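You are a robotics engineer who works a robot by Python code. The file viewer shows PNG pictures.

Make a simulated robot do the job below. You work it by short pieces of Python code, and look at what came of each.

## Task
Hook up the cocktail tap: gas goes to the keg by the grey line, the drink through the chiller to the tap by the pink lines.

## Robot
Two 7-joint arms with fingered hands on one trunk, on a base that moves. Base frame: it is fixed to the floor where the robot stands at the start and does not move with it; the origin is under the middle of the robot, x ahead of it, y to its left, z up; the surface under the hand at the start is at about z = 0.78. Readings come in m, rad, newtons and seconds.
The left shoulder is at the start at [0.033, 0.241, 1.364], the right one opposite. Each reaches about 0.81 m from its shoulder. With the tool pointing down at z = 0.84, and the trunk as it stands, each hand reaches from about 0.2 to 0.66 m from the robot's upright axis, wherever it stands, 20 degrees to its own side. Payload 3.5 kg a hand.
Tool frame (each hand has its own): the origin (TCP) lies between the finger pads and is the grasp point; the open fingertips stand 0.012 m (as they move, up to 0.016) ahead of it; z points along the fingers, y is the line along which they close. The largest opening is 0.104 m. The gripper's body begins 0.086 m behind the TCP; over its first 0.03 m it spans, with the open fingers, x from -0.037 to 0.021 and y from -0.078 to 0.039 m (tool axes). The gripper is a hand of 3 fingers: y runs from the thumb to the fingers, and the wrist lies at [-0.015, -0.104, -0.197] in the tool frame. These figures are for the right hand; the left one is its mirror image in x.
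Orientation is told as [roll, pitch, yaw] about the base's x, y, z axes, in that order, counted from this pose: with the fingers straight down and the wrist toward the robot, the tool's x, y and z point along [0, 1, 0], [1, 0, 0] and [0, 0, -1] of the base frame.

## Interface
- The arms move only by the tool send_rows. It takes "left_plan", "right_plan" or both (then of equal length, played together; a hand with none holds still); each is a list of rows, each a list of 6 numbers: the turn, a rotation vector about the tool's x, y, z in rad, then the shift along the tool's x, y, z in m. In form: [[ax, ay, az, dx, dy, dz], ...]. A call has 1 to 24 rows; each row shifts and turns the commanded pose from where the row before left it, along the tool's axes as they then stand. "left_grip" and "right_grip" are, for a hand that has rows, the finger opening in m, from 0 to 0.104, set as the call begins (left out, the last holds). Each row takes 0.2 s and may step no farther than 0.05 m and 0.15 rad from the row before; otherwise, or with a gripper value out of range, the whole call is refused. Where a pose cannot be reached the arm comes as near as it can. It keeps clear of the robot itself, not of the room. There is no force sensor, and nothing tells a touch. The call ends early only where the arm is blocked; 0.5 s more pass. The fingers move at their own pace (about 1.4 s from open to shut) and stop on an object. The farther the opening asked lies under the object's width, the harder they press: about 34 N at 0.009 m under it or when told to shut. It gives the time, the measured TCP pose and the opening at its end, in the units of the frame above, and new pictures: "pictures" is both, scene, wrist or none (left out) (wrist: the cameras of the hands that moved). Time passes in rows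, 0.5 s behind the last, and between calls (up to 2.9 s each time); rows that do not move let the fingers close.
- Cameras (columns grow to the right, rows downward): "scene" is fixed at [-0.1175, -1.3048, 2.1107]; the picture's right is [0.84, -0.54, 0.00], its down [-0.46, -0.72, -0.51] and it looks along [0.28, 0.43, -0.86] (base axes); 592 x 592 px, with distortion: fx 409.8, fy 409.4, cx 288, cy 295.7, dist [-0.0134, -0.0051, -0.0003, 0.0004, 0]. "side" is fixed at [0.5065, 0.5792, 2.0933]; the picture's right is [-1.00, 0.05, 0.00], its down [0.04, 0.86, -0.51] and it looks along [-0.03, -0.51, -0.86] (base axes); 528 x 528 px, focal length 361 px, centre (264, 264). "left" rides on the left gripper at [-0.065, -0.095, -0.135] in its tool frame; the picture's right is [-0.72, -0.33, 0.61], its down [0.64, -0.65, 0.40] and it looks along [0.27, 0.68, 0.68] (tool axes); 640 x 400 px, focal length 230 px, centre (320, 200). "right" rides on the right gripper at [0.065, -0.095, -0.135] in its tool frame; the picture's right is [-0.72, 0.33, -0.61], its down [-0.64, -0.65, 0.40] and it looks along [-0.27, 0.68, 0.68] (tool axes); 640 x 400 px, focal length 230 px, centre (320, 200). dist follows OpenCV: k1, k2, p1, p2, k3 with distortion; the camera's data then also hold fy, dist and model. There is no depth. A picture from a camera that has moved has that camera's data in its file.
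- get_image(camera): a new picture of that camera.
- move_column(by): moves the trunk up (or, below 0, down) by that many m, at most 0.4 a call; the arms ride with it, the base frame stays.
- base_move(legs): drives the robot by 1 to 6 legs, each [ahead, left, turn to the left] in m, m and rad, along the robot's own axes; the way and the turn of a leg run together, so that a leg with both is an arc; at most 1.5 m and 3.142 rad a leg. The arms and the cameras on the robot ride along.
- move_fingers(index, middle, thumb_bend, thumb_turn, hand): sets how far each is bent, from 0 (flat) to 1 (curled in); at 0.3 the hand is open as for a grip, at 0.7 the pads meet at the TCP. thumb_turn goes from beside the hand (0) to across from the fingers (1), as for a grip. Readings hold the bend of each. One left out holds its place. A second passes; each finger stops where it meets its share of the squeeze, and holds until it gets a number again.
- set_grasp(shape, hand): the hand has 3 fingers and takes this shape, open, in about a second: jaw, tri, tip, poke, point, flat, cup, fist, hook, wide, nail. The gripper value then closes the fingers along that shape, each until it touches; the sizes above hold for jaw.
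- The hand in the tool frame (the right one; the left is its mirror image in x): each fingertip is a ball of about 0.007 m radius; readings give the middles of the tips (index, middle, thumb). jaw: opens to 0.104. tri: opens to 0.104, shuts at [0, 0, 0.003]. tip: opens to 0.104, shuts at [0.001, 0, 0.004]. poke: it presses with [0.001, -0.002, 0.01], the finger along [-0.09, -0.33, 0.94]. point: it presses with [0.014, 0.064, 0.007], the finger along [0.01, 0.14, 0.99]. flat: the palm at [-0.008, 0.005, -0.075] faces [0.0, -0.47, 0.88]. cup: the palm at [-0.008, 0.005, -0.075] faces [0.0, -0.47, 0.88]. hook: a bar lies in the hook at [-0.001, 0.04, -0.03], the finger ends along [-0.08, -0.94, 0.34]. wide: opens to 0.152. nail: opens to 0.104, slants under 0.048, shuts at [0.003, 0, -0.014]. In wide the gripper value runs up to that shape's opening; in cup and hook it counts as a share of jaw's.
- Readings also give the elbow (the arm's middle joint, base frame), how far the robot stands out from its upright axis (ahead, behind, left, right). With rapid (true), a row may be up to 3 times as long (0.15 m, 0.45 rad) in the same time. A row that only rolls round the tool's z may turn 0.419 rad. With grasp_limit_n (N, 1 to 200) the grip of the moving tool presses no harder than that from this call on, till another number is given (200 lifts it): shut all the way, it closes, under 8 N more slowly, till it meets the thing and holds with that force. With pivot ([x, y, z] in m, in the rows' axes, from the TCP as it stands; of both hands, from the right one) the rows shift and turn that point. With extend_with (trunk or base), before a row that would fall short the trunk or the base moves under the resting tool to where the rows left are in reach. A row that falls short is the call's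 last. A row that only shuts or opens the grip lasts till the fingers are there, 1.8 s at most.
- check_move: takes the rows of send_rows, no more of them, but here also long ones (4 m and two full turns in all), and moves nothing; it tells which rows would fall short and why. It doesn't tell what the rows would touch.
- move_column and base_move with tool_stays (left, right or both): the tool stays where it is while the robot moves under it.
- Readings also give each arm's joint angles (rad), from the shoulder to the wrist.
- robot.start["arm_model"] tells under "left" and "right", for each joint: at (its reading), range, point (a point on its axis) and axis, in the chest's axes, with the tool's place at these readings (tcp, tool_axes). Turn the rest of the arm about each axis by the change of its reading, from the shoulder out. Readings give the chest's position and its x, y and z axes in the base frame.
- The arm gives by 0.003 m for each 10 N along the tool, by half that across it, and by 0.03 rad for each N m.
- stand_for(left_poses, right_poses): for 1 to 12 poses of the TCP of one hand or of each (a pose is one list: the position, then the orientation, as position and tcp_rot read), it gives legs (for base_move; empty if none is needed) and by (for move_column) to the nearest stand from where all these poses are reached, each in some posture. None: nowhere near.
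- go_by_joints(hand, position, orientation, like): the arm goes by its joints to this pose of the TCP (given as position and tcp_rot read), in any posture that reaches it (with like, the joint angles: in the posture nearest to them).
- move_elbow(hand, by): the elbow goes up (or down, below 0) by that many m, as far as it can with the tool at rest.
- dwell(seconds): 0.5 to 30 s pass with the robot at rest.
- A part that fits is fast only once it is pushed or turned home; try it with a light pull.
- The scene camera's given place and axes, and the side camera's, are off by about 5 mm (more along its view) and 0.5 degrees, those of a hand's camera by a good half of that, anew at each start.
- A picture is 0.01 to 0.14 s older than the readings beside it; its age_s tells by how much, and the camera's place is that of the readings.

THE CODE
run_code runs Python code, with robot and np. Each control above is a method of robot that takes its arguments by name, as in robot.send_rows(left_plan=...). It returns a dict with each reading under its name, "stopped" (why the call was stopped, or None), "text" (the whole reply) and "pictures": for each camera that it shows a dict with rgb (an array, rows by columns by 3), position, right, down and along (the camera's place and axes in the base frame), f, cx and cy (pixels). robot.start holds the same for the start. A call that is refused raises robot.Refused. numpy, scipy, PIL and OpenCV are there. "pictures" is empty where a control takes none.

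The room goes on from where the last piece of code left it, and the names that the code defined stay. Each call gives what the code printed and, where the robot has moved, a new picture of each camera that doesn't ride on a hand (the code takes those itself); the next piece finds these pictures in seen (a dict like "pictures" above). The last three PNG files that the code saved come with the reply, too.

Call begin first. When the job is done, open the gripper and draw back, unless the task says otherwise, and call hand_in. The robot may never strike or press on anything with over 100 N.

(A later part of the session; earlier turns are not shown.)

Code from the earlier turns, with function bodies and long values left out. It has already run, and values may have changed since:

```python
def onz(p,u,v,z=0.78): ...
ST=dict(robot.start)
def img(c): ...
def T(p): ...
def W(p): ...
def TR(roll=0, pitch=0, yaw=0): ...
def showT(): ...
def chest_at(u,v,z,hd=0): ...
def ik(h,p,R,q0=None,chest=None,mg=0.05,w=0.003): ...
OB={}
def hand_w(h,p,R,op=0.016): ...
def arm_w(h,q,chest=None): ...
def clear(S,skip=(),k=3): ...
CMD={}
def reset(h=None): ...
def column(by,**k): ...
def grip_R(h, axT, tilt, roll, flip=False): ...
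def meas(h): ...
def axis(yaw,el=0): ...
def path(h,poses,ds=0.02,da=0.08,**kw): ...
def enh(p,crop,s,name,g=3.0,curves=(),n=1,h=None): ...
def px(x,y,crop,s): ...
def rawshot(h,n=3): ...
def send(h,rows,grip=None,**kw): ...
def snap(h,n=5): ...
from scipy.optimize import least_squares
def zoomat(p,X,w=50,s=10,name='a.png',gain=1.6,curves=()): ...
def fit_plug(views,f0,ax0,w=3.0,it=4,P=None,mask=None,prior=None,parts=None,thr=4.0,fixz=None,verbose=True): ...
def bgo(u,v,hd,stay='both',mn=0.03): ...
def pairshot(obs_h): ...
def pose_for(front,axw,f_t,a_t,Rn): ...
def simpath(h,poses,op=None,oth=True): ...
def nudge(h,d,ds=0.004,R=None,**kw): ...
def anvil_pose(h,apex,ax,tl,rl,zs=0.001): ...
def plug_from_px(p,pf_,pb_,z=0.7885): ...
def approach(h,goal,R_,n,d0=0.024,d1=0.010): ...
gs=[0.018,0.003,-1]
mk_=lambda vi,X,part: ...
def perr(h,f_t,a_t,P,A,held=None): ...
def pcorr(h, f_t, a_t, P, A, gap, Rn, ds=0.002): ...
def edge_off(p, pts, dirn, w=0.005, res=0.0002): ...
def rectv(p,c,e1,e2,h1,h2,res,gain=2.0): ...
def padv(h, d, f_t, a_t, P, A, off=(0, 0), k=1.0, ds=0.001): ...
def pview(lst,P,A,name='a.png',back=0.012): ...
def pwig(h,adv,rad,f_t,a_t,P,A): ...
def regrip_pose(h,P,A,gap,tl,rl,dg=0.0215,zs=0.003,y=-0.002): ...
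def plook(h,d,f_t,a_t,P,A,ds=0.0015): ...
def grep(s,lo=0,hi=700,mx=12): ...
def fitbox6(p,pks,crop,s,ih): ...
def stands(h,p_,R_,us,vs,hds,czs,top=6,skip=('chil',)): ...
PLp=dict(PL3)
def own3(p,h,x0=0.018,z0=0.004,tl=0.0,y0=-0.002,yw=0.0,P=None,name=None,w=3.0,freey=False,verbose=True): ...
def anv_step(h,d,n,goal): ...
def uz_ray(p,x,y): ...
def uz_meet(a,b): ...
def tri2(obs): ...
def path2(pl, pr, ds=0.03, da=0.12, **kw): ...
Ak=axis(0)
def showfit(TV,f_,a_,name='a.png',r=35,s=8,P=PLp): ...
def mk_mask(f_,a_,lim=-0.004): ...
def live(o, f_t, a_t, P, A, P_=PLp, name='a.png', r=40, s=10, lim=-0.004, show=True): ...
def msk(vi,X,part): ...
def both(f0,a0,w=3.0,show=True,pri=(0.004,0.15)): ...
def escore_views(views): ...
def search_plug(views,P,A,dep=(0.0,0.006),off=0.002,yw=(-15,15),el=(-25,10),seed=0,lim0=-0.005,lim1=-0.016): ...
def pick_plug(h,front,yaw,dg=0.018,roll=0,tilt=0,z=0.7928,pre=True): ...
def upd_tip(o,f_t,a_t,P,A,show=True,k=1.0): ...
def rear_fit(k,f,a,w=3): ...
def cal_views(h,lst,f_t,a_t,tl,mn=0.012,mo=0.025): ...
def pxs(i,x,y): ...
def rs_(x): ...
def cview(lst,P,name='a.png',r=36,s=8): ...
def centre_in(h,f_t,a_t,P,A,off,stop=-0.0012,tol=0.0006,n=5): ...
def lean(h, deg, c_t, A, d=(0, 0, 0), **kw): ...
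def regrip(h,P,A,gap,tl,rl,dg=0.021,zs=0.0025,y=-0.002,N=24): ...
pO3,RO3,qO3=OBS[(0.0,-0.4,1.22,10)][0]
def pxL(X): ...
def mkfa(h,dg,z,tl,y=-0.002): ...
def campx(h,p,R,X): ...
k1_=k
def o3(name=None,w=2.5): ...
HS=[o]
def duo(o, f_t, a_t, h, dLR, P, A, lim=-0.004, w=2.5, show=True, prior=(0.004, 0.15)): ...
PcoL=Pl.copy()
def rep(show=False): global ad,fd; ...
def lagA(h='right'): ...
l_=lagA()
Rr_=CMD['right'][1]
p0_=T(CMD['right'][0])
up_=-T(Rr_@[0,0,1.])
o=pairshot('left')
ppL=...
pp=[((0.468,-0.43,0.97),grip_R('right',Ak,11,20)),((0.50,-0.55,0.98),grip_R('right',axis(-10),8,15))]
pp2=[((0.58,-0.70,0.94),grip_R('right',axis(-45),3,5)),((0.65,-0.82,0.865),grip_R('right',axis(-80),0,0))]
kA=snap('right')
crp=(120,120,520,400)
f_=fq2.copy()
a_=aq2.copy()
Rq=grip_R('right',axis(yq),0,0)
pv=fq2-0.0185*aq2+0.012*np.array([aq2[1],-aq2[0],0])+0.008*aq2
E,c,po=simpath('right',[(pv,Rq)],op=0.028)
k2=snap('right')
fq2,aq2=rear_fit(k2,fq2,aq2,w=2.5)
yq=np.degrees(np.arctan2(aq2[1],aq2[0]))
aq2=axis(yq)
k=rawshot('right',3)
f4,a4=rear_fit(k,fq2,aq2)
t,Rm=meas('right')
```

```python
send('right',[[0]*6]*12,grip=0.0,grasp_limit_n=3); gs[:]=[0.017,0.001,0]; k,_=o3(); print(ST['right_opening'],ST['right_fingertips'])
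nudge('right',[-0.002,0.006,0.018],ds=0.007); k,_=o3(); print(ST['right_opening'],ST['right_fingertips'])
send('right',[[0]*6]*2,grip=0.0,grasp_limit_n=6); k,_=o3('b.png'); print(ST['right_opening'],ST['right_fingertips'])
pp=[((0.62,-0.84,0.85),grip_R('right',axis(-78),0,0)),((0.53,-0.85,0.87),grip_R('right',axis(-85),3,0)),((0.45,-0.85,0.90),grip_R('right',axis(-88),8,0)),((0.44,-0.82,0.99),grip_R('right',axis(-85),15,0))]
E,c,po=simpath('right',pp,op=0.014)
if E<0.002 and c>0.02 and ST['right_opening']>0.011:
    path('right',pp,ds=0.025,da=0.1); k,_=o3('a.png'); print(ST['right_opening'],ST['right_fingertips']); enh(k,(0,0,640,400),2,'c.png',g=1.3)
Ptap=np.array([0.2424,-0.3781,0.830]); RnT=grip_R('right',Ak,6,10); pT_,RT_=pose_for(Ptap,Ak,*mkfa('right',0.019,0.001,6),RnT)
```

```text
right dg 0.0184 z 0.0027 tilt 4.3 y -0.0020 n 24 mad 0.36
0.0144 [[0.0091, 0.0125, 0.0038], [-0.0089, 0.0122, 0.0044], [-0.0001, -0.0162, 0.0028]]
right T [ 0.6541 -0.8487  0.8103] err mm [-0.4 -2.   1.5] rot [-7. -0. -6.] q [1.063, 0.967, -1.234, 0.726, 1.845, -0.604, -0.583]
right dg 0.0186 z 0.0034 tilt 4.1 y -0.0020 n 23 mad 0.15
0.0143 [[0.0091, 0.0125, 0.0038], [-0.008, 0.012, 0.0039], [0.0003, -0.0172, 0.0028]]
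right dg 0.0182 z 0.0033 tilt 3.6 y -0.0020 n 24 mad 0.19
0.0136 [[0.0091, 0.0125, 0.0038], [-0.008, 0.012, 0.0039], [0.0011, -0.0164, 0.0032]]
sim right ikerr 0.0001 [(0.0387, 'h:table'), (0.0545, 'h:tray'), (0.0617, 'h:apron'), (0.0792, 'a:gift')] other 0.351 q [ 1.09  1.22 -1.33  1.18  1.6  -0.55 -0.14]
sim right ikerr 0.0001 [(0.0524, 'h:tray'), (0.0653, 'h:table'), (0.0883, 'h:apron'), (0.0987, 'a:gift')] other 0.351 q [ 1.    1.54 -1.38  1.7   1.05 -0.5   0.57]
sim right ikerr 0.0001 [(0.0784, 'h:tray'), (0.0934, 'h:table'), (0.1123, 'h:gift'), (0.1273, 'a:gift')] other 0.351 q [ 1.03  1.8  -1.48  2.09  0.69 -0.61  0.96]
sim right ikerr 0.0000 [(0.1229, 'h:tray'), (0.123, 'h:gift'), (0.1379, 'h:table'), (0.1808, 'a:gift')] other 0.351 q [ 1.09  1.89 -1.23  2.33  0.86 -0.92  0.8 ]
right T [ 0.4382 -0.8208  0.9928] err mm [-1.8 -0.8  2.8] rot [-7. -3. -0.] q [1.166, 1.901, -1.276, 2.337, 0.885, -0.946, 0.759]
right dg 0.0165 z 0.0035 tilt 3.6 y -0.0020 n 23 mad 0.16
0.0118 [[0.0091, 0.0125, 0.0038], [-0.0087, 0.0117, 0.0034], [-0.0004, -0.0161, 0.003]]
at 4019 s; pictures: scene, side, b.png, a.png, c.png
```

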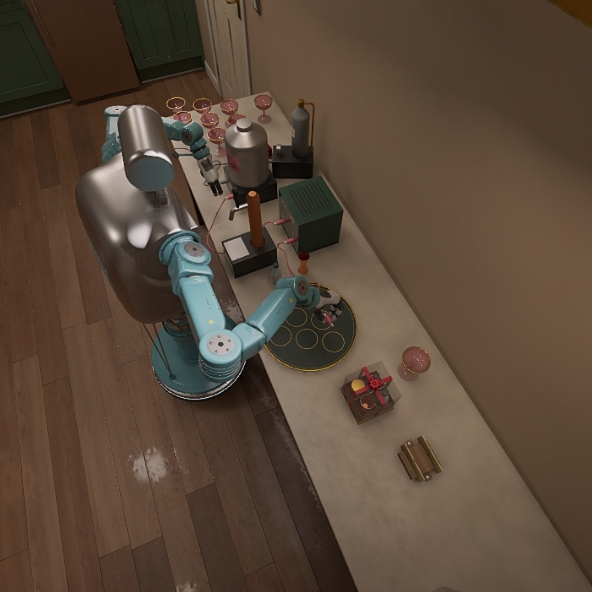

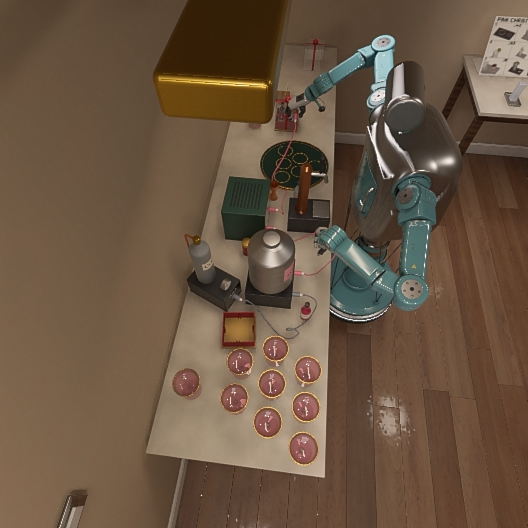

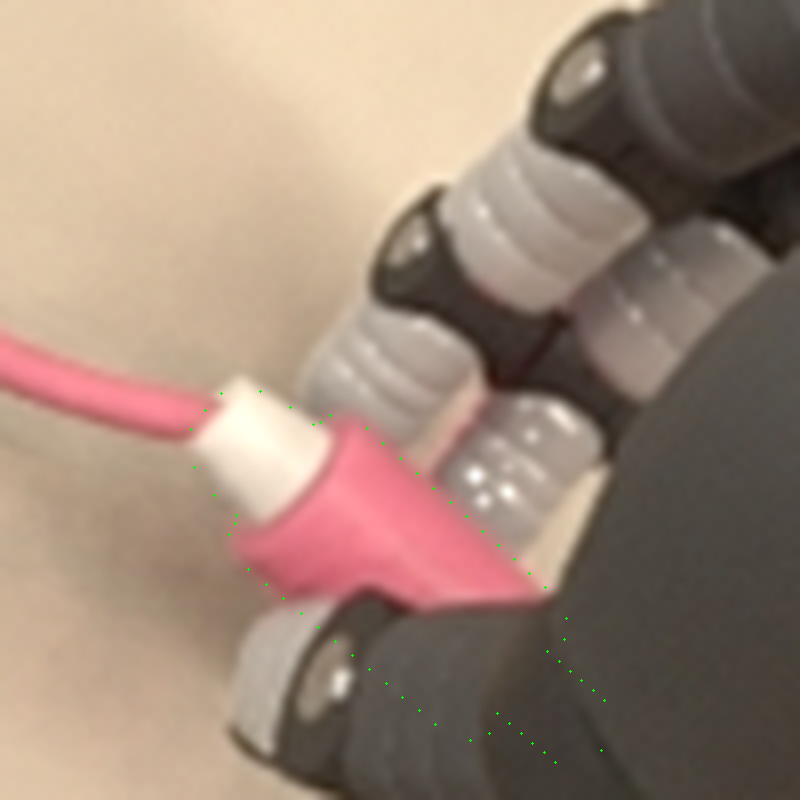

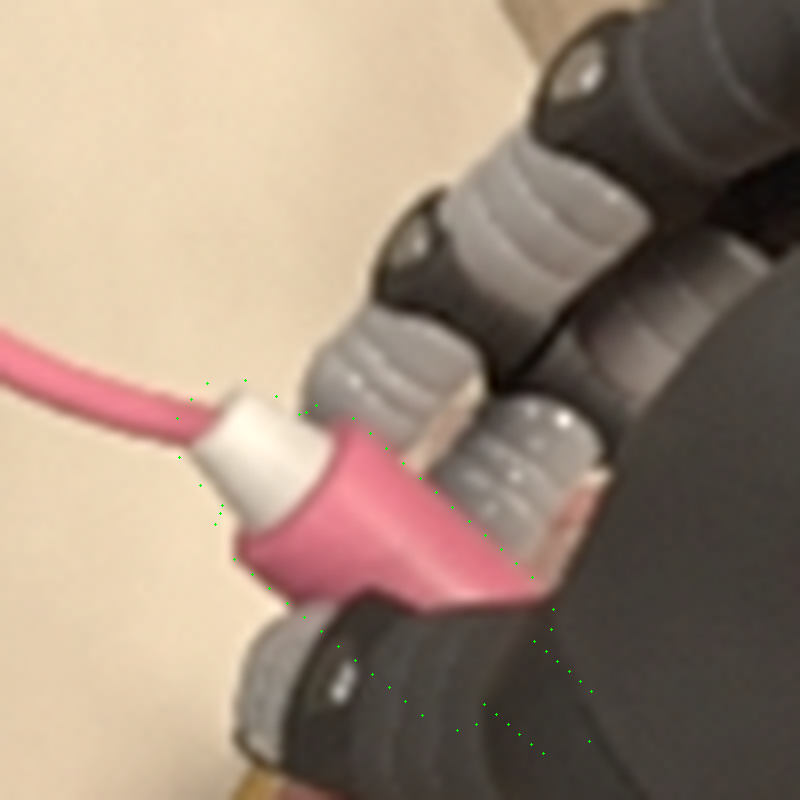

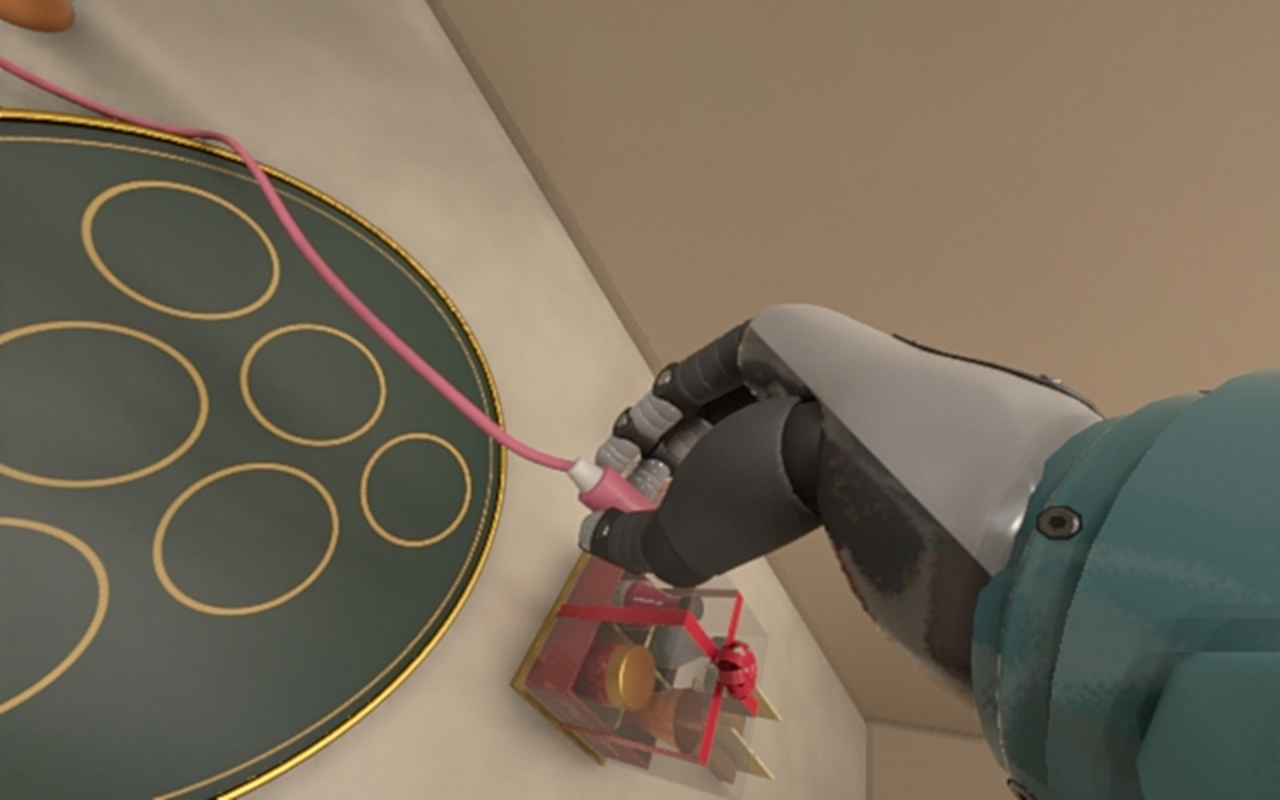

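```python
im=k['rgb'].astype(float)
gold=(im[...,0]>170)&(im[...,1]>130)&(im[...,2]<0.5*im[...,0])
ys,xs=np.nonzero(gold); Pg=np.array([T(onz(k,x_,y_,0.794)) for x_,y_ in zip(xs,ys)]); rr_=np.hypot(Pg[:,0]-0.425,Pg[:,1]+0.72); m_=(rr_>0.171)&(rr_<0.195)&(xs<262); Pg=Pg[m_]
s_=least_squares(lambda x:np.hypot(Pg[:,0]-x[0],Pg[:,1]-x[1])-x[2],[0.425,-0.72,0.18],loss='soft_l1',f_scale=0.001); print(len(Pg),s_.x,np.std(s_.fun)); trC=s_.x
for tl in (3,6,9,12,15):
  for ro in (0,10):
    out=[]
    for gap,dg_ in ((0.0148,0.018),(0.005,0.018),(0.0,0.021)):
        p_,R_=pose_for(Ptap-gap*Ak,Ak,*mkfa('right',dg_,0.001,tl),grip_R('right',Ak,tl,ro)); out.append(clear(hand_w('right',W(p_),R_,0.014),k=2))
    print(tl,ro,out)
RnT=grip_R('right',Ak,9,8); pT_,RT_=pose_for(Ptap,Ak,*mkfa('right',0.019,0.001,9),RnT)
_=stands('right',pT_,RT_,(-0.35,-0.28,-0.2),(-0.45,-0.38,-0.3),(-10,0,10),(1.2,1.3),top=8,skip=())
ph=np.radians(-20); apx=np.array([trC[0]+trC[2]*np.cos(ph),trC[1]+trC[2]*np.sin(ph),0.795]); axr=axis(-110)
pAn,RAn,nA=anvil_pose('right',apx,axr,8,0,zs=0.001); print(pAn,nA)
pp=[((0.48,-0.82,0.92),grip_R('right',axis(-92),10,0)),((0.56,-0.80,0.85),grip_R('right',axis(-104),8,0)),(pAn+0.024*nA,RAn)]
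E,c,po=simpath('right',pp+[(pAn,RAn)],op=0.014)
if E<0.002:
    send('right',[[0]*6],grip=0.0,grasp_limit_n=4)
    path('right',pp,ds=0.025,da=0.1); k=rawshot('right',3); own3(k,'right',0.018,0.0035,3,P=PLp,w=2.5,name='a.png'); print(ST['right_opening'],ST['right_fingertips'])
    enh(k,(160,130,400,330),4,'b.png',g=1.3,curves=[[W([trC[0]+trC[2]*np.cos(a_),trC[1]+trC[2]*np.sin(a_),0.794]) for a_ in np.linspace(-1,0.6,80)]])
```

```text
221 [ 0.4188 -0.7333  0.1679] 0.00048416999127495725
3 0 [[(0.0105, 'tapb'), (0.0402, 'table')], [(0.0008, 'tapb'), (0.0396, 'table')], [(-0.0012, 'tapb'), (0.0396, 'table')]]
3 10 [[(0.0106, 'tapb'), (0.038, 'table')], [(0.0008, 'tapb'), (0.0374, 'table')], [(-0.0012, 'tapb'), (0.0374, 'table')]]
6 0 [[(0.0124, 'tapb'), (0.0401, 'table')], [(0.0026, 'tapb'), (0.0395, 'table')], [(0.0006, 'tapb'), (0.0394, 'table')]]
6 10 [[(0.0124, 'tapb'), (0.038, 'table')], [(0.0026, 'tapb'), (0.0374, 'table')], [(0.0006, 'tapb'), (0.0374, 'table')]]
9 0 [[(0.0131, 'tapb'), (0.0401, 'table')], [(0.0033, 'tapb'), (0.0392, 'table')], [(0.0013, 'tapb'), (0.0391, 'table')]]
9 10 [[(0.0131, 'tapb'), (0.0379, 'table')], [(0.0033, 'tapb'), (0.0374, 'table')], [(0.0013, 'tapb'), (0.0374, 'table')]]
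12 0 [[(0.0136, 'tapb'), (0.0401, 'table')], [(0.0038, 'tapb'), (0.0389, 'table')], [(0.0018, 'tapb'), (0.0388, 'table')]]
12 10 [[(0.0136, 'tapb'), (0.038, 'table')], [(0.0038, 'tapb'), (0.0374, 'table')], [(0.0018, 'tapb'), (0.0374, 'table')]]
15 0 [[(0.0136, 'tapb'), (0.0402, 'table')], [(0.0038, 'tapb'), (0.0386, 'table')], [(0.0018, 'tapb'), (0.0385, 'table')]]
15 10 [[(0.0136, 'tapb'), (0.038, 'table')], [(0.0038, 'tapb'), (0.0375, 'table')], [(0.0018, 'tapb'), (0.0375, 'table')]]
   ([(0.0632, 'tapb'), (0.0651, 'spout')], (-0.28, -0.38, 0, 1.3), 0.537, [0.71, 0.12, -0.76, 1.0, 1.21, -0.99, -1.33])
   ([(0.0631, 'tapb'), (0.0651, 'spout')], (-0.35, -0.45, 10, 1.2), 0.512, [0.89, 0.21, -0.7, 1.2, 1.13, -1.1, -0.99])
   ([(0.0631, 'tapb'), (0.0651, 'spout')], (-0.35, -0.45, 10, 1.2), 0.512, [1.66, 0.3, -2.21, 1.2, -0.38, 0.33, 1.71])
   ([(0.0631, 'tapb'), (0.0652, 'spout')], (-0.35, -0.38, 0, 1.2), 0.534, [0.97, 0.11, -0.73, 1.03, 1.22, -1.16, -1.19])
   ([(0.0631, 'tapb'), (0.0652, 'spout')], (-0.35, -0.38, 0, 1.2), 0.534, [1.57, 0.22, -2.07, 1.03, -0.49, 0.54, 1.64])
   ([(0.0631, 'tapb'), (0.0651, 'spout')], (-0.35, -0.38, 10, 1.2), 0.494, [0.82, 0.37, -0.64, 1.32, 1.22, -1.15, -1.05])
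   ([(0.0631, 'tapb'), (0.0651, 'spout')], (-0.35, -0.38, 10, 1.2), 0.494, [1.66, 0.5, -2.18, 1.32, -0.43, 0.36, 1.64])
   ([(0.0631, 'tapb'), (0.0651, 'spout')], (-0.35, -0.3, 0, 1.2), 0.523, [0.92, 0.28, -0.66, 1.12, 1.31, -1.23, -1.27])
[ 0.579  -0.7915  0.8047] [-0. -0.  1.]
sim right ikerr 0.0000 [(0.113, 'h:tray'), (0.128, 'h:table'), (0.141, 'h:gift'), (0.1872, 'a:gift')] other 0.351 q [ 1.11  1.68 -1.39  2.12  0.73 -0.88  0.98]
sim right ikerr 0.0000 [(0.0432, 'h:tray'), (0.0582, 'h:table'), (0.0812, 'h:apron'), (0.164, 'a:tray')] other 0.351 q [ 1.08  1.31 -1.4   1.74  0.62 -0.97  1.19]
sim right ikerr 0.0000 [(0.0221, 'h:tray'), (0.0368, 'h:table'), (0.0598, 'h:apron'), (0.1426, 'a:tray')] other 0.351 q [ 1.08  1.19 -1.4   1.62  0.59 -1.03  1.28]
sim right ikerr 0.0000 [(-0.0017, 'h:tray'), (0.0128, 'h:table'), (0.0358, 'h:apron'), (0.1186, 'a:tray')] other 0.351 q [ 1.04  1.15 -1.42  1.57  0.55 -0.98  1.32]
right T [ 0.58   -0.7934  0.8275] err mm [ 1.  -1.9 -1.2] rot [-3.  4. -3.] q [1.112, 1.182, -1.459, 1.607, 0.6, -1.014, 1.295]
right dg 0.0198 z 0.0034 tilt 1.8 y -0.0020 n 24 mad 0.25
0.0137 [[0.0091, 0.0125, 0.0038], [-0.0084, 0.0112, 0.0035], [0.0008, -0.0174, 0.0031]]
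at 4022 s; pictures: scene, side, a.png, b.png
```

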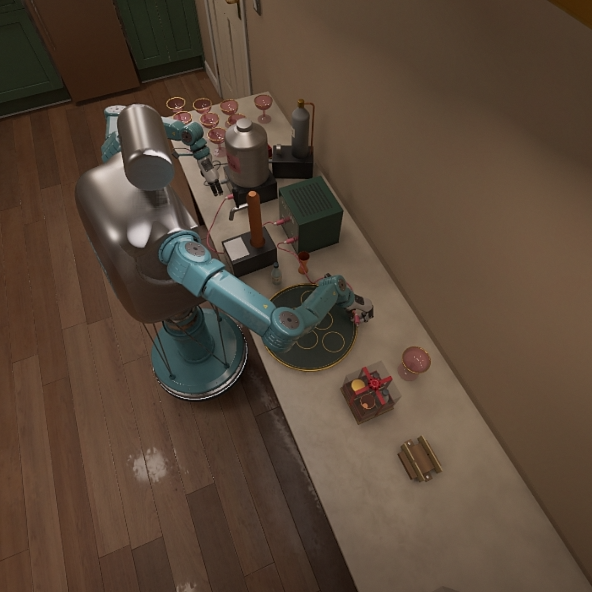

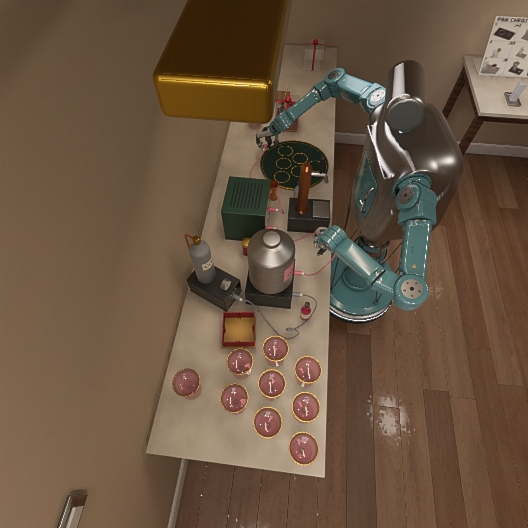

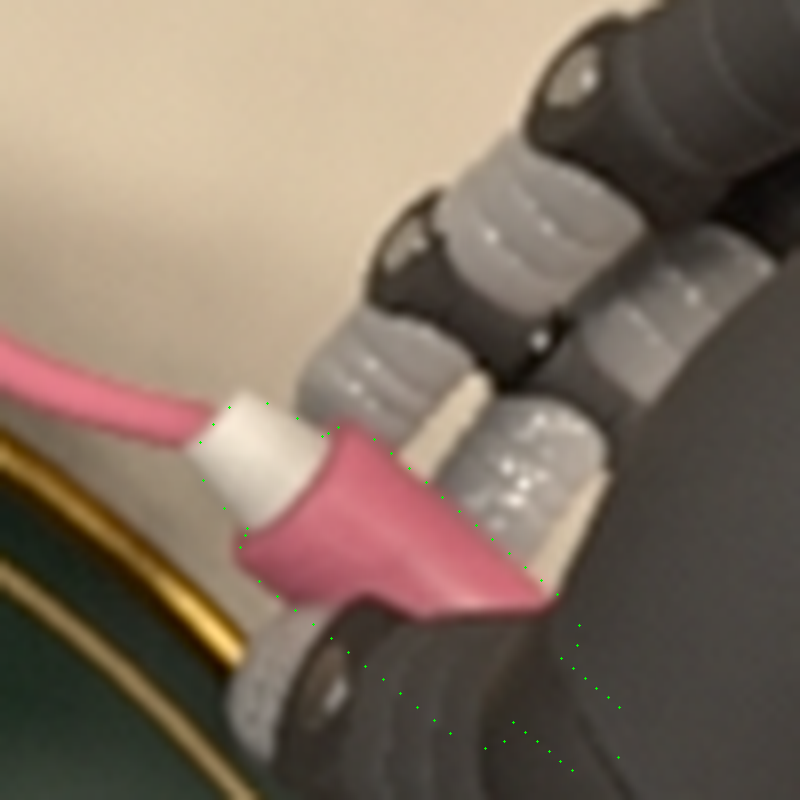

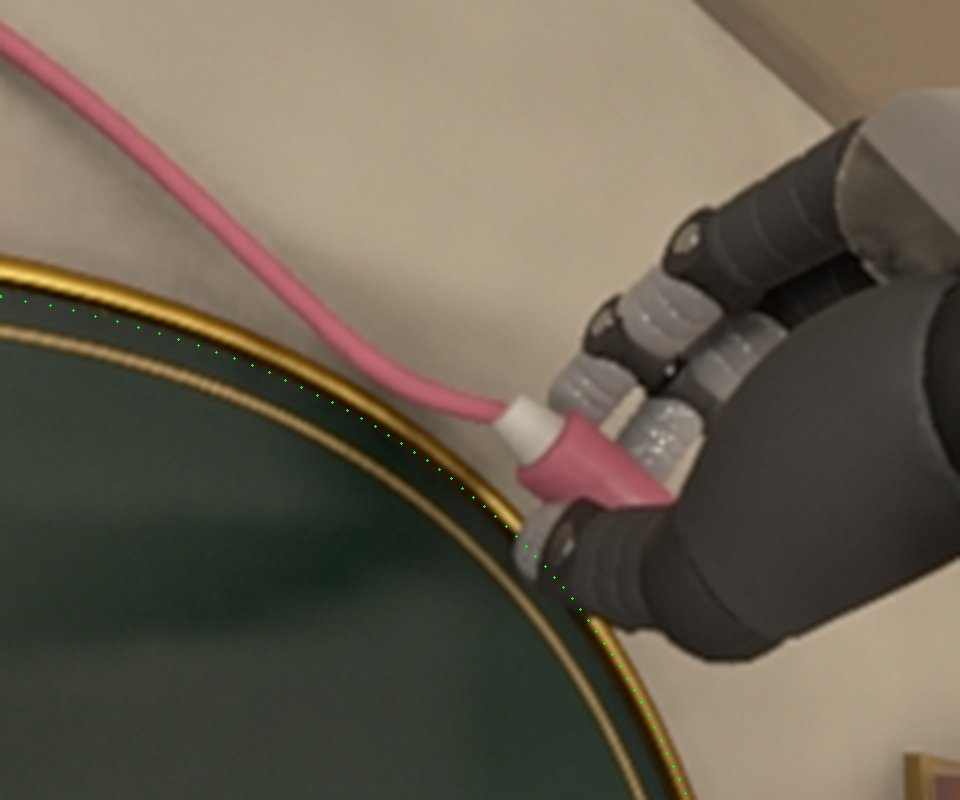

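```python
def rimpts(p,xmax=640):
    im=p['rgb'].astype(float); gold=(im[...,0]>120)&(im[...,1]>85)&(im[...,2]<0.42*im[...,0])&(im[...,1]>0.62*im[...,0])
    ys,xs=np.nonzero(gold); Pg=np.array([T(onz(p,x_,y_,0.795)) for x_,y_ in zip(xs,ys)]); rr_=np.hypot(Pg[:,0]-0.42,Pg[:,1]+0.73); m_=(rr_>0.15)&(rr_<0.2)&(xs<xmax)
    c=T(p['position']); D=Pg[m_]-c; return c,D/-D[:,2:3]
VV=[rimpts(p_) for p_ in (kA,k1_,k)]; print([len(v[1]) for v in VV])
def resr(x):
    out=[]
    for c,D in VV:
        X=c+D*(c[2]-x[3]); out+=list((np.hypot(X[:,0]-x[0],X[:,1]-x[1])-x[2])/np.sqrt(len(D)/500))
    return np.array(out)
s_=least_squares(resr,[0.42,-0.73,0.172,0.795],loss='cauchy',f_scale=0.0015); print(s_.x,np.median(np.abs(s_.fun))); trC=s_.x.copy()
cur=[[W([trC[0]+trC[2]*np.cos(a_),trC[1]+trC[2]*np.sin(a_),trC[3]]) for a_ in np.linspace(-1.2,2.4,160)]]
enh(k,(160,130,400,330),4,'a.png',g=1.3,curves=cur); enh(kA,(0,250,240,400),4,'b.png',g=1.3,curves=cur); enh(k1_,(0,20,240,400),2,'c.png',g=1.3,curves=cur)
```

```text
[892, 1166, 650]
[ 0.4188 -0.7318  0.1742  0.7879] 0.0004885721598530704
at 4022 s; pictures: a.png, b.png, c.png
```

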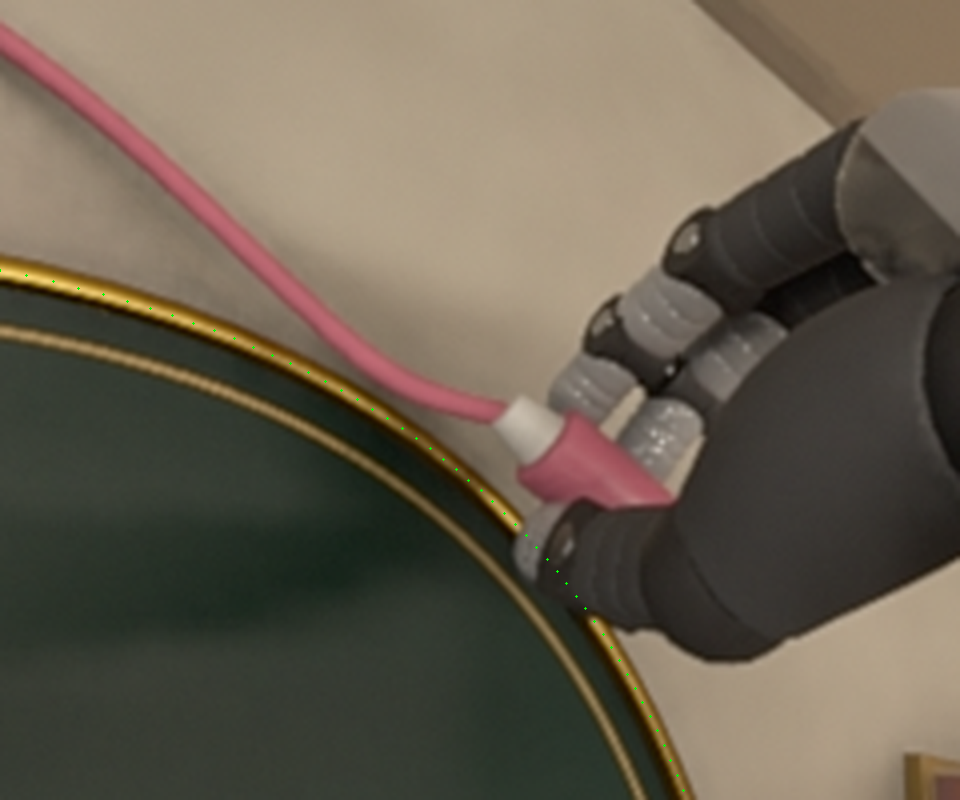

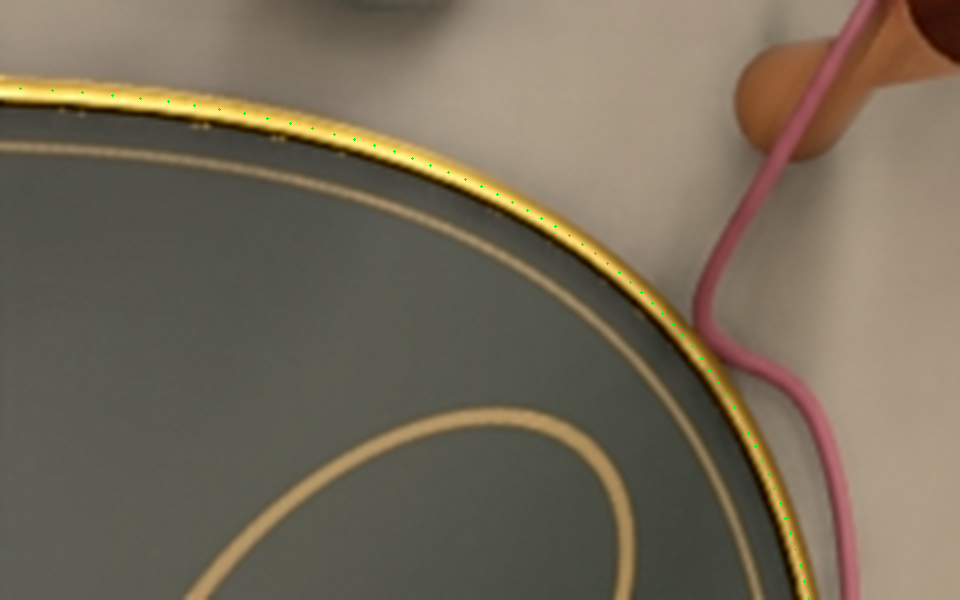

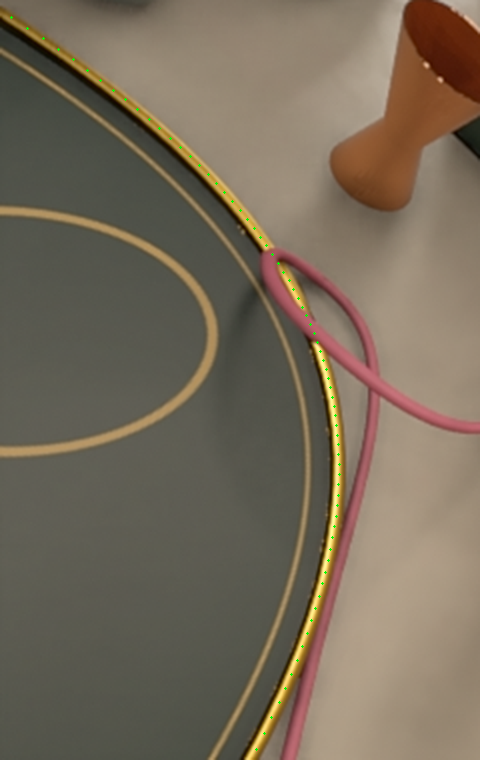

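```python
apx=np.array([trC[0]+(trC[2]+0.0005)*np.cos(ph),trC[1]+(trC[2]+0.0005)*np.sin(ph),0.791])
pAn,RAn,nA=anvil_pose('right',apx,axr,7,0,zs=0.001); print(pAn)
send('right',[[0]*6],grip=0.0,grasp_limit_n=3)
approach('right',pAn,RAn,nA,d0=0.02,d1=0.008)
gs[:]=[0.0188,0.0034,3]
for d in (0.002,0.0015,0.0012,0.001,0.001,0.001,0.001,0.001,0.001,0.001,0.001):
    nudge('right',-d*nA,ds=0.0015); k=rawshot('right',3); t=T(k['tc'][0]); own3(k,'right',0.0188,gs[1]-0.0003,gs[2]+0.5,P=PLp,w=2.5)
    print('   along n %.1f lag %.1f'%((t-pAn)@nA*1000,(t-T(CMD['right'][0]))@nA*1000),ST['right_opening'])
    if gs[1]<0.0014 or (t-T(CMD['right'][0]))@nA>0.0035 or gs[2]>12: break
own3(k,'right',*gs,P=PLp,name='a.png',w=2.0); print(ST['right_fingertips'])
```

```text
[ 0.5854 -0.7923  0.8007]
right T [ 0.5838 -0.7945  0.8124] err mm [-1.6 -2.1 -0.3] rot [-3.  3. -1.] q [1.084, 1.152, -1.459, 1.545, 0.588, -0.955, 1.304]
right T [ 0.5856 -0.7922  0.8083] err mm [-0.8 -2.1 -0.8] rot [-6.  6. -2.] q [1.079, 1.143, -1.459, 1.536, 0.581, -0.953, 1.311]
 off mm [ 0.3 -0.6  8. ] along n 8.0
right T [ 0.5875 -0.7905  0.8074] err mm [ 1.1 -0.4  0.3] rot [-6.  6. -2.] q [1.075, 1.134, -1.459, 1.525, 0.578, -0.949, 1.311]
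right dg 0.0195 z 0.0036 tilt 2.4 y -0.0020 n 25 mad 0.24
   along n 4.5 lag -1.9 0.0126
right T [ 0.5843 -0.7915  0.8061] err mm [-2.1 -1.4  0.5] rot [-6.  6. -2.] q [1.073, 1.134, -1.459, 1.527, 0.574, -0.949, 1.316]
right dg 0.0197 z 0.0037 tilt 2.5 y -0.0020 n 25 mad 0.26
   along n 5.4 lag 0.5 0.0127
right T [ 0.5862 -0.7915  0.8054] err mm [-0.2 -1.4  1. ] rot [-6.  6. -2.] q [1.072, 1.133, -1.459, 1.524, 0.574, -0.948, 1.316]
right dg 0.0196 z 0.0037 tilt 4.4 y -0.0020 n 25 mad 0.20
   along n 3.9 lag 0.2 0.0113
right T [ 0.5863 -0.7904  0.8042] err mm [-0.1 -0.3  0.8] rot [-6.  6. -2.] q [1.07, 1.133, -1.459, 1.522, 0.572, -0.944, 1.316]
right dg 0.0185 z 0.0032 tilt 5.6 y -0.0020 n 25 mad 0.34
   along n 3.1 lag 0.4 0.0113
right T [ 0.5865 -0.7918  0.8034] err mm [ 0.1 -1.7  1. ] rot [-6.  6.  0.] q [1.07, 1.129, -1.459, 1.517, 0.574, -0.941, 1.314]
right dg 0.0186 z 0.0030 tilt 6.6 y -0.0020 n 24 mad 0.19
   along n 2.2 lag 0.5 0.0113
right T [ 0.5875 -0.7919  0.8036] err mm [ 1.1 -1.8  2.2] rot [-6.  4. -2.] q [1.066, 1.129, -1.459, 1.518, 0.569, -0.941, 1.319]
right dg 0.0189 z 0.0021 tilt 9.3 y -0.0020 n 23 mad 0.26
   along n 2.4 lag 1.7 0.0118
right T [ 0.5855 -0.7918  0.8021] err mm [-0.8 -1.7  1.7] rot [-6.  4. -2.] q [1.065, 1.129, -1.459, 1.515, 0.567, -0.939, 1.321]
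right dg 0.0185 z 0.0009 tilt 8.6 y -0.0020 n 25 mad 0.18
   along n 1.7 lag 2.0 0.0118
right dg 0.0185 z 0.0009 tilt 8.7 y -0.0020 n 25 mad 0.20
[[0.0091, 0.0125, 0.0038], [-0.0089, 0.0126, 0.0038], [-0.0001, -0.0159, 0.0027]]
at 4028 s; pictures: scene, side, a.png
```

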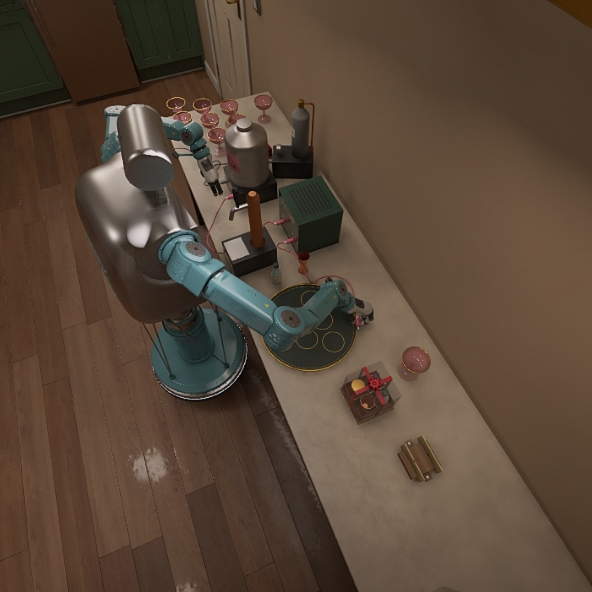

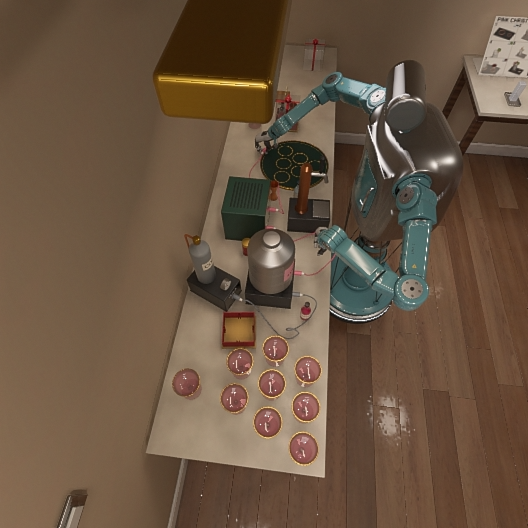

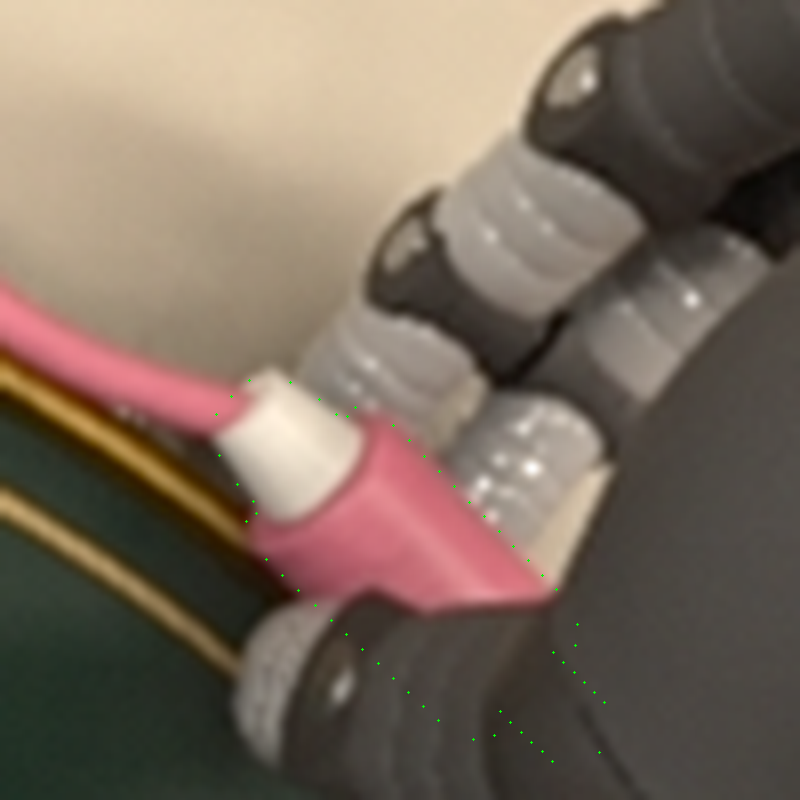

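```python
def o3(name=None,w=2.5,dg=0.0185):
    k=rawshot('right',2); r=own3(k,'right',dg,gs[1],gs[2],P=PLp,w=w,name=name); print('   ',ST['right_opening'],ST['right_fingertips']); return k,r
def okg(): return -14<gs[2]<22 and -0.003<gs[1]<0.005 and ST['right_opening']>0.009
send('right',[[0]*6]*2,grip=0.0,grasp_limit_n=7)
pp=[(pAn+0.02*nA,RAn),((0.55,-0.80,0.86),grip_R('right',axis(-102),8,0)),((0.46,-0.83,0.92),grip_R('right',axis(-90),12,0)),((0.445,-0.81,0.99),grip_R('right',axis(-80),18,0))]
E,c,po=simpath('right',pp,op=0.014); assert E<0.002
path('right',pp,ds=0.02,da=0.1); k,_=o3('a.png')
PP=[((0.445,-0.81,0.99),grip_R('right',axis(-80),18,0)),((0.445,-0.73,1.12),grip_R('right',axis(-60),22,8)),((0.43,-0.61,1.21),grip_R('right',axis(-30),22,18)),((0.38,-0.53,1.24),grip_R('right',axis(-5),18,20)),((0.30,-0.50,1.22),grip_R('right',Ak,12,20)),((0.20,-0.49,1.15),grip_R('right',Ak,10,15)),((0.13,-0.47,1.06),grip_R('right',Ak,9,12)),((0.12,-0.45,0.97),grip_R('right',Ak,9,10)),((0.15,-0.41,0.90),grip_R('right',Ak,9,8)),((0.185,-0.378,0.83),grip_R('right',Ak,9,8))]
for st_ in [(-0.16,-0.42,1.36,5),(-0.22,-0.42,1.36,0),(-0.28,-0.40,1.30,5),(-0.33,-0.38,1.25,10)]:
    ch_=chest_at(*st_); q_=np.array(ST['right_joint angles']); out=[]
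    for p_,R_ in PP:
        q2_,e_=ik('right',W(np.array(p_)),R_,q_,ch_,mg=0.1)
        if e_<0.003: q_=q2_
        out.append('%.3f/%.2f/%.2f'%(e_,clear(np.vstack([arm_w('right',q2_,ch_),hand_w('right',W(np.array(p_)),R_,0.014)]))[0][0],q2_[3]))
    print(st_,*out)
```

```text
sim right ikerr 0.0000 [(0.0049, 'h:tray'), (0.0195, 'h:table'), (0.0425, 'h:apron'), (0.1253, 'a:tray')] other 0.351 q [ 1.09  1.16 -1.45  1.57  0.59 -0.97  1.3 ]
sim right ikerr 0.0000 [(0.0336, 'h:tray'), (0.0486, 'h:table'), (0.0716, 'h:apron'), (0.1543, 'a:tray')] other 0.351 q [ 1.11  1.35 -1.45  1.8   0.63 -0.95  1.19]
sim right ikerr 0.0000 [(0.073, 'h:tray'), (0.088, 'h:table'), (0.111, 'h:apron'), (0.132, 'h:gift')] other 0.351 q [ 1.1   1.75 -1.44  2.17  0.66 -0.84  0.99]
sim right ikerr 0.0000 [(0.1467, 'h:gift'), (0.1475, 'h:tray'), (0.1625, 'h:table'), (0.2168, 'a:gift')] other 0.351 q [ 1.15  1.86 -1.28  2.35  0.83 -0.95  0.72]
right T [ 0.4451 -0.8127  0.995 ] err mm [ 0.1 -2.7  5. ] rot [-6.  1.  1.] q [1.154, 1.869, -1.255, 2.349, 0.864, -0.958, 0.696]
right dg 0.0204 z 0.0011 tilt 9.0 y -0.0020 n 23 mad 0.15
    0.0114 [[0.0094, 0.0116, 0.0034], [-0.0083, 0.0117, 0.0041], [0.0004, -0.0167, 0.003]]
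(u, v, hd=None, mn=0.03)
(-0.16, -0.42, 1.36, 5) 0.000/0.17/1.36 0.000/0.27/1.73 0.000/0.19/1.80 0.000/0.12/1.71 0.000/0.08/1.94 0.000/0.08/2.31 0.005/0.13/2.41 0.000/0.14/2.24 0.000/0.08/1.91 0.000/0.04/1.49
(-0.22, -0.42, 1.36, 0) 0.000/0.17/0.76 0.000/0.27/1.29 0.000/0.19/1.37 0.000/0.12/1.25 0.000/0.08/1.54 0.000/0.08/1.98 0.000/0.13/2.15 0.000/0.14/1.99 0.000/0.08/1.64 0.000/0.04/1.15
(-0.28, -0.4, 1.3, 5) 0.001/0.17/0.50 0.000/0.27/1.09 0.000/0.19/1.13 0.000/0.12/0.97 0.000/0.08/1.33 0.000/0.08/1.86 0.000/0.13/2.12 0.000/0.14/2.04 0.000/0.08/1.73 0.000/0.04/1.32
(-0.33, -0.38, 1.25, 10) 0.010/0.17/0.23 0.000/0.27/0.85 0.000/0.19/0.85 0.000/0.12/0.57 0.000/0.08/1.12 0.000/0.08/1.74 0.000/0.13/2.07 0.000/0.14/2.05 0.000/0.08/1.80 0.000/0.04/1.43
at 4032 s; pictures: scene, side, a.png
```

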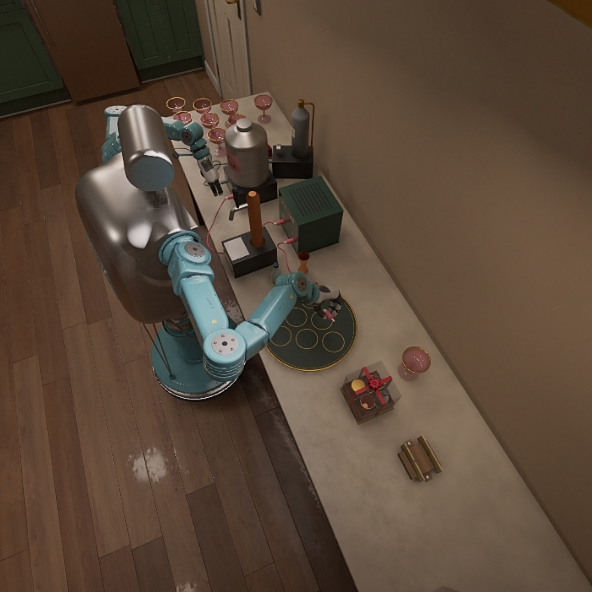

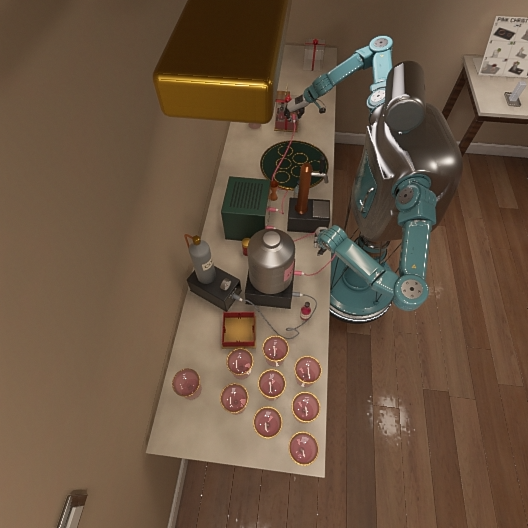

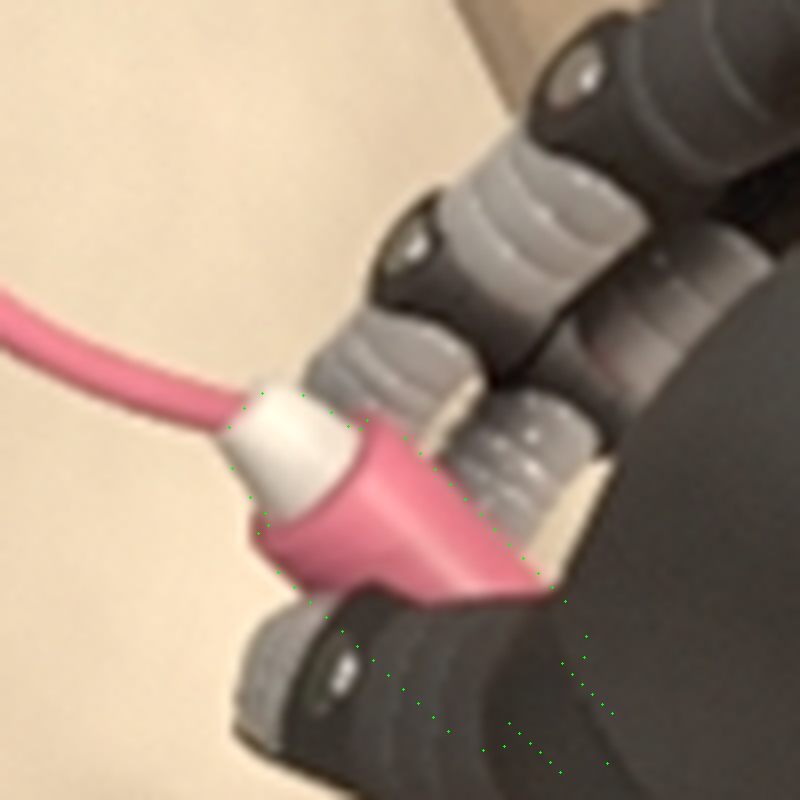

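```python
bgo(-0.235,-0.40,7,stay='right'); column(0.08,tool_stays='right'); showT(); reset()
k,_=o3(dg=0.0195)
E,c,po=simpath('right',PP[1:4],op=0.014); assert E<0.002 and c>0.04
for q_ in PP[1:4]:
    if not okg(): break
    path('right',[q_],ds=0.02,da=0.08); k,_=o3('a.png',dg=0.0195)
enh(k,(0,0,640,400),2,'b.png',g=1.3); zoomat(img('scene'),(0.42,-0.5,0.98),90,5,'c.png')
```

```text
[(0.2992, 'table'), 'right', array([ 1.43,  1.03, -1.26,  1.28,  1.  , -1.03,  0.17]), np.float64(0.0001), (0.2529, 'gift')]
None
base [-0.234  -0.4023] 7.2 None
chest [-0.2078 -0.3967  1.297 ] None
left T [ 0.074  -0.1331  1.0206] rpy [  7.7   3.  -83.1] open 0.0189 q [0.579, 1.203, -0.649, 2.257, -1.573, 1.168, 2.342] elb [-0.1722  0.1263  1.1973]
right T [ 0.4479 -0.8126  0.9928] rpy [-18.3   0.3   9.6] open 0.011 q [1.203, 0.89, -1.175, 1.059, 0.913, -0.876, 0.134] elb [ 0.0624 -0.8237  1.2169]
base (array([-0.234 , -0.4023]), 0.125) chest [-0.2078 -0.3967  1.297 ] t 4040.0
right dg 0.0202 z 0.0008 tilt 9.7 y -0.0020 n 24 mad 0.14
    0.011 [[0.0093, 0.0128, 0.0041], [-0.0084, 0.0121, 0.0054], [-0.0003, -0.0164, 0.0037]]
sim right ikerr 0.0000 [(0.1944, 'h:gift'), (0.2108, 'h:tray'), (0.2258, 'h:table'), (0.2699, 'h:spout')] other 0.351 q [ 1.33  1.01 -1.12  1.44  1.02 -0.94 -0.04]
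sim right ikerr 0.0000 [(0.1908, 'h:spout'), (0.2014, 'h:tower'), (0.2764, 'a:spout'), (0.2938, 'h:chil')] other 0.351 q [ 1.39  0.94 -0.99  1.47  1.5  -0.92 -0.56]
sim right ikerr 0.0000 [(0.1179, 'h:spout'), (0.1462, 'h:tower'), (0.2529, 'a:spout'), (0.286, 'a:tower')] other 0.351 q [ 1.42  0.78 -0.89  1.35  1.86 -1.17 -0.95]
right T [ 0.4457 -0.7296  1.1229] err mm [0.7 0.4 2.9] rot [ 2. -2. -3.] q [1.337, 1.011, -1.124, 1.44, 1.023, -0.941, -0.028]
right dg 0.0212 z 0.0008 tilt 8.0 y -0.0020 n 22 mad 0.21
    0.011 [[0.0093, 0.0128, 0.0041], [-0.0084, 0.0121, 0.0054], [-0.0003, -0.0164, 0.0037]]
right T [ 0.4286 -0.6094  1.2114] err mm [-1.4  0.6  1.4] rot [-1. -0. -7.] q [1.395, 0.939, -0.984, 1.477, 1.489, -0.92, -0.55]
right dg 0.0200 z 0.0010 tilt 8.0 y -0.0020 n 25 mad 0.11
    0.0111 [[0.0094, 0.0121, 0.0042], [-0.008, 0.0112, 0.0043], [-0.0003, -0.0164, 0.0037]]
right T [ 0.3803 -0.5311  1.239 ] err mm [ 0.3 -1.1 -1. ] rot [-0. -3. -4.] q [1.435, 0.799, -0.915, 1.358, 1.876, -1.152, -0.949]
right dg 0.0187 z 0.0009 tilt 6.9 y -0.0020 n 25 mad 0.19
    0.0111 [[0.0094, 0.0121, 0.0042], [-0.008, 0.0112, 0.0043], [-0.0003, -0.0164, 0.0037]]
c.png (190, 157, 370, 337) 5
at 4048 s; pictures: scene, side, a.png, b.png, c.png
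```

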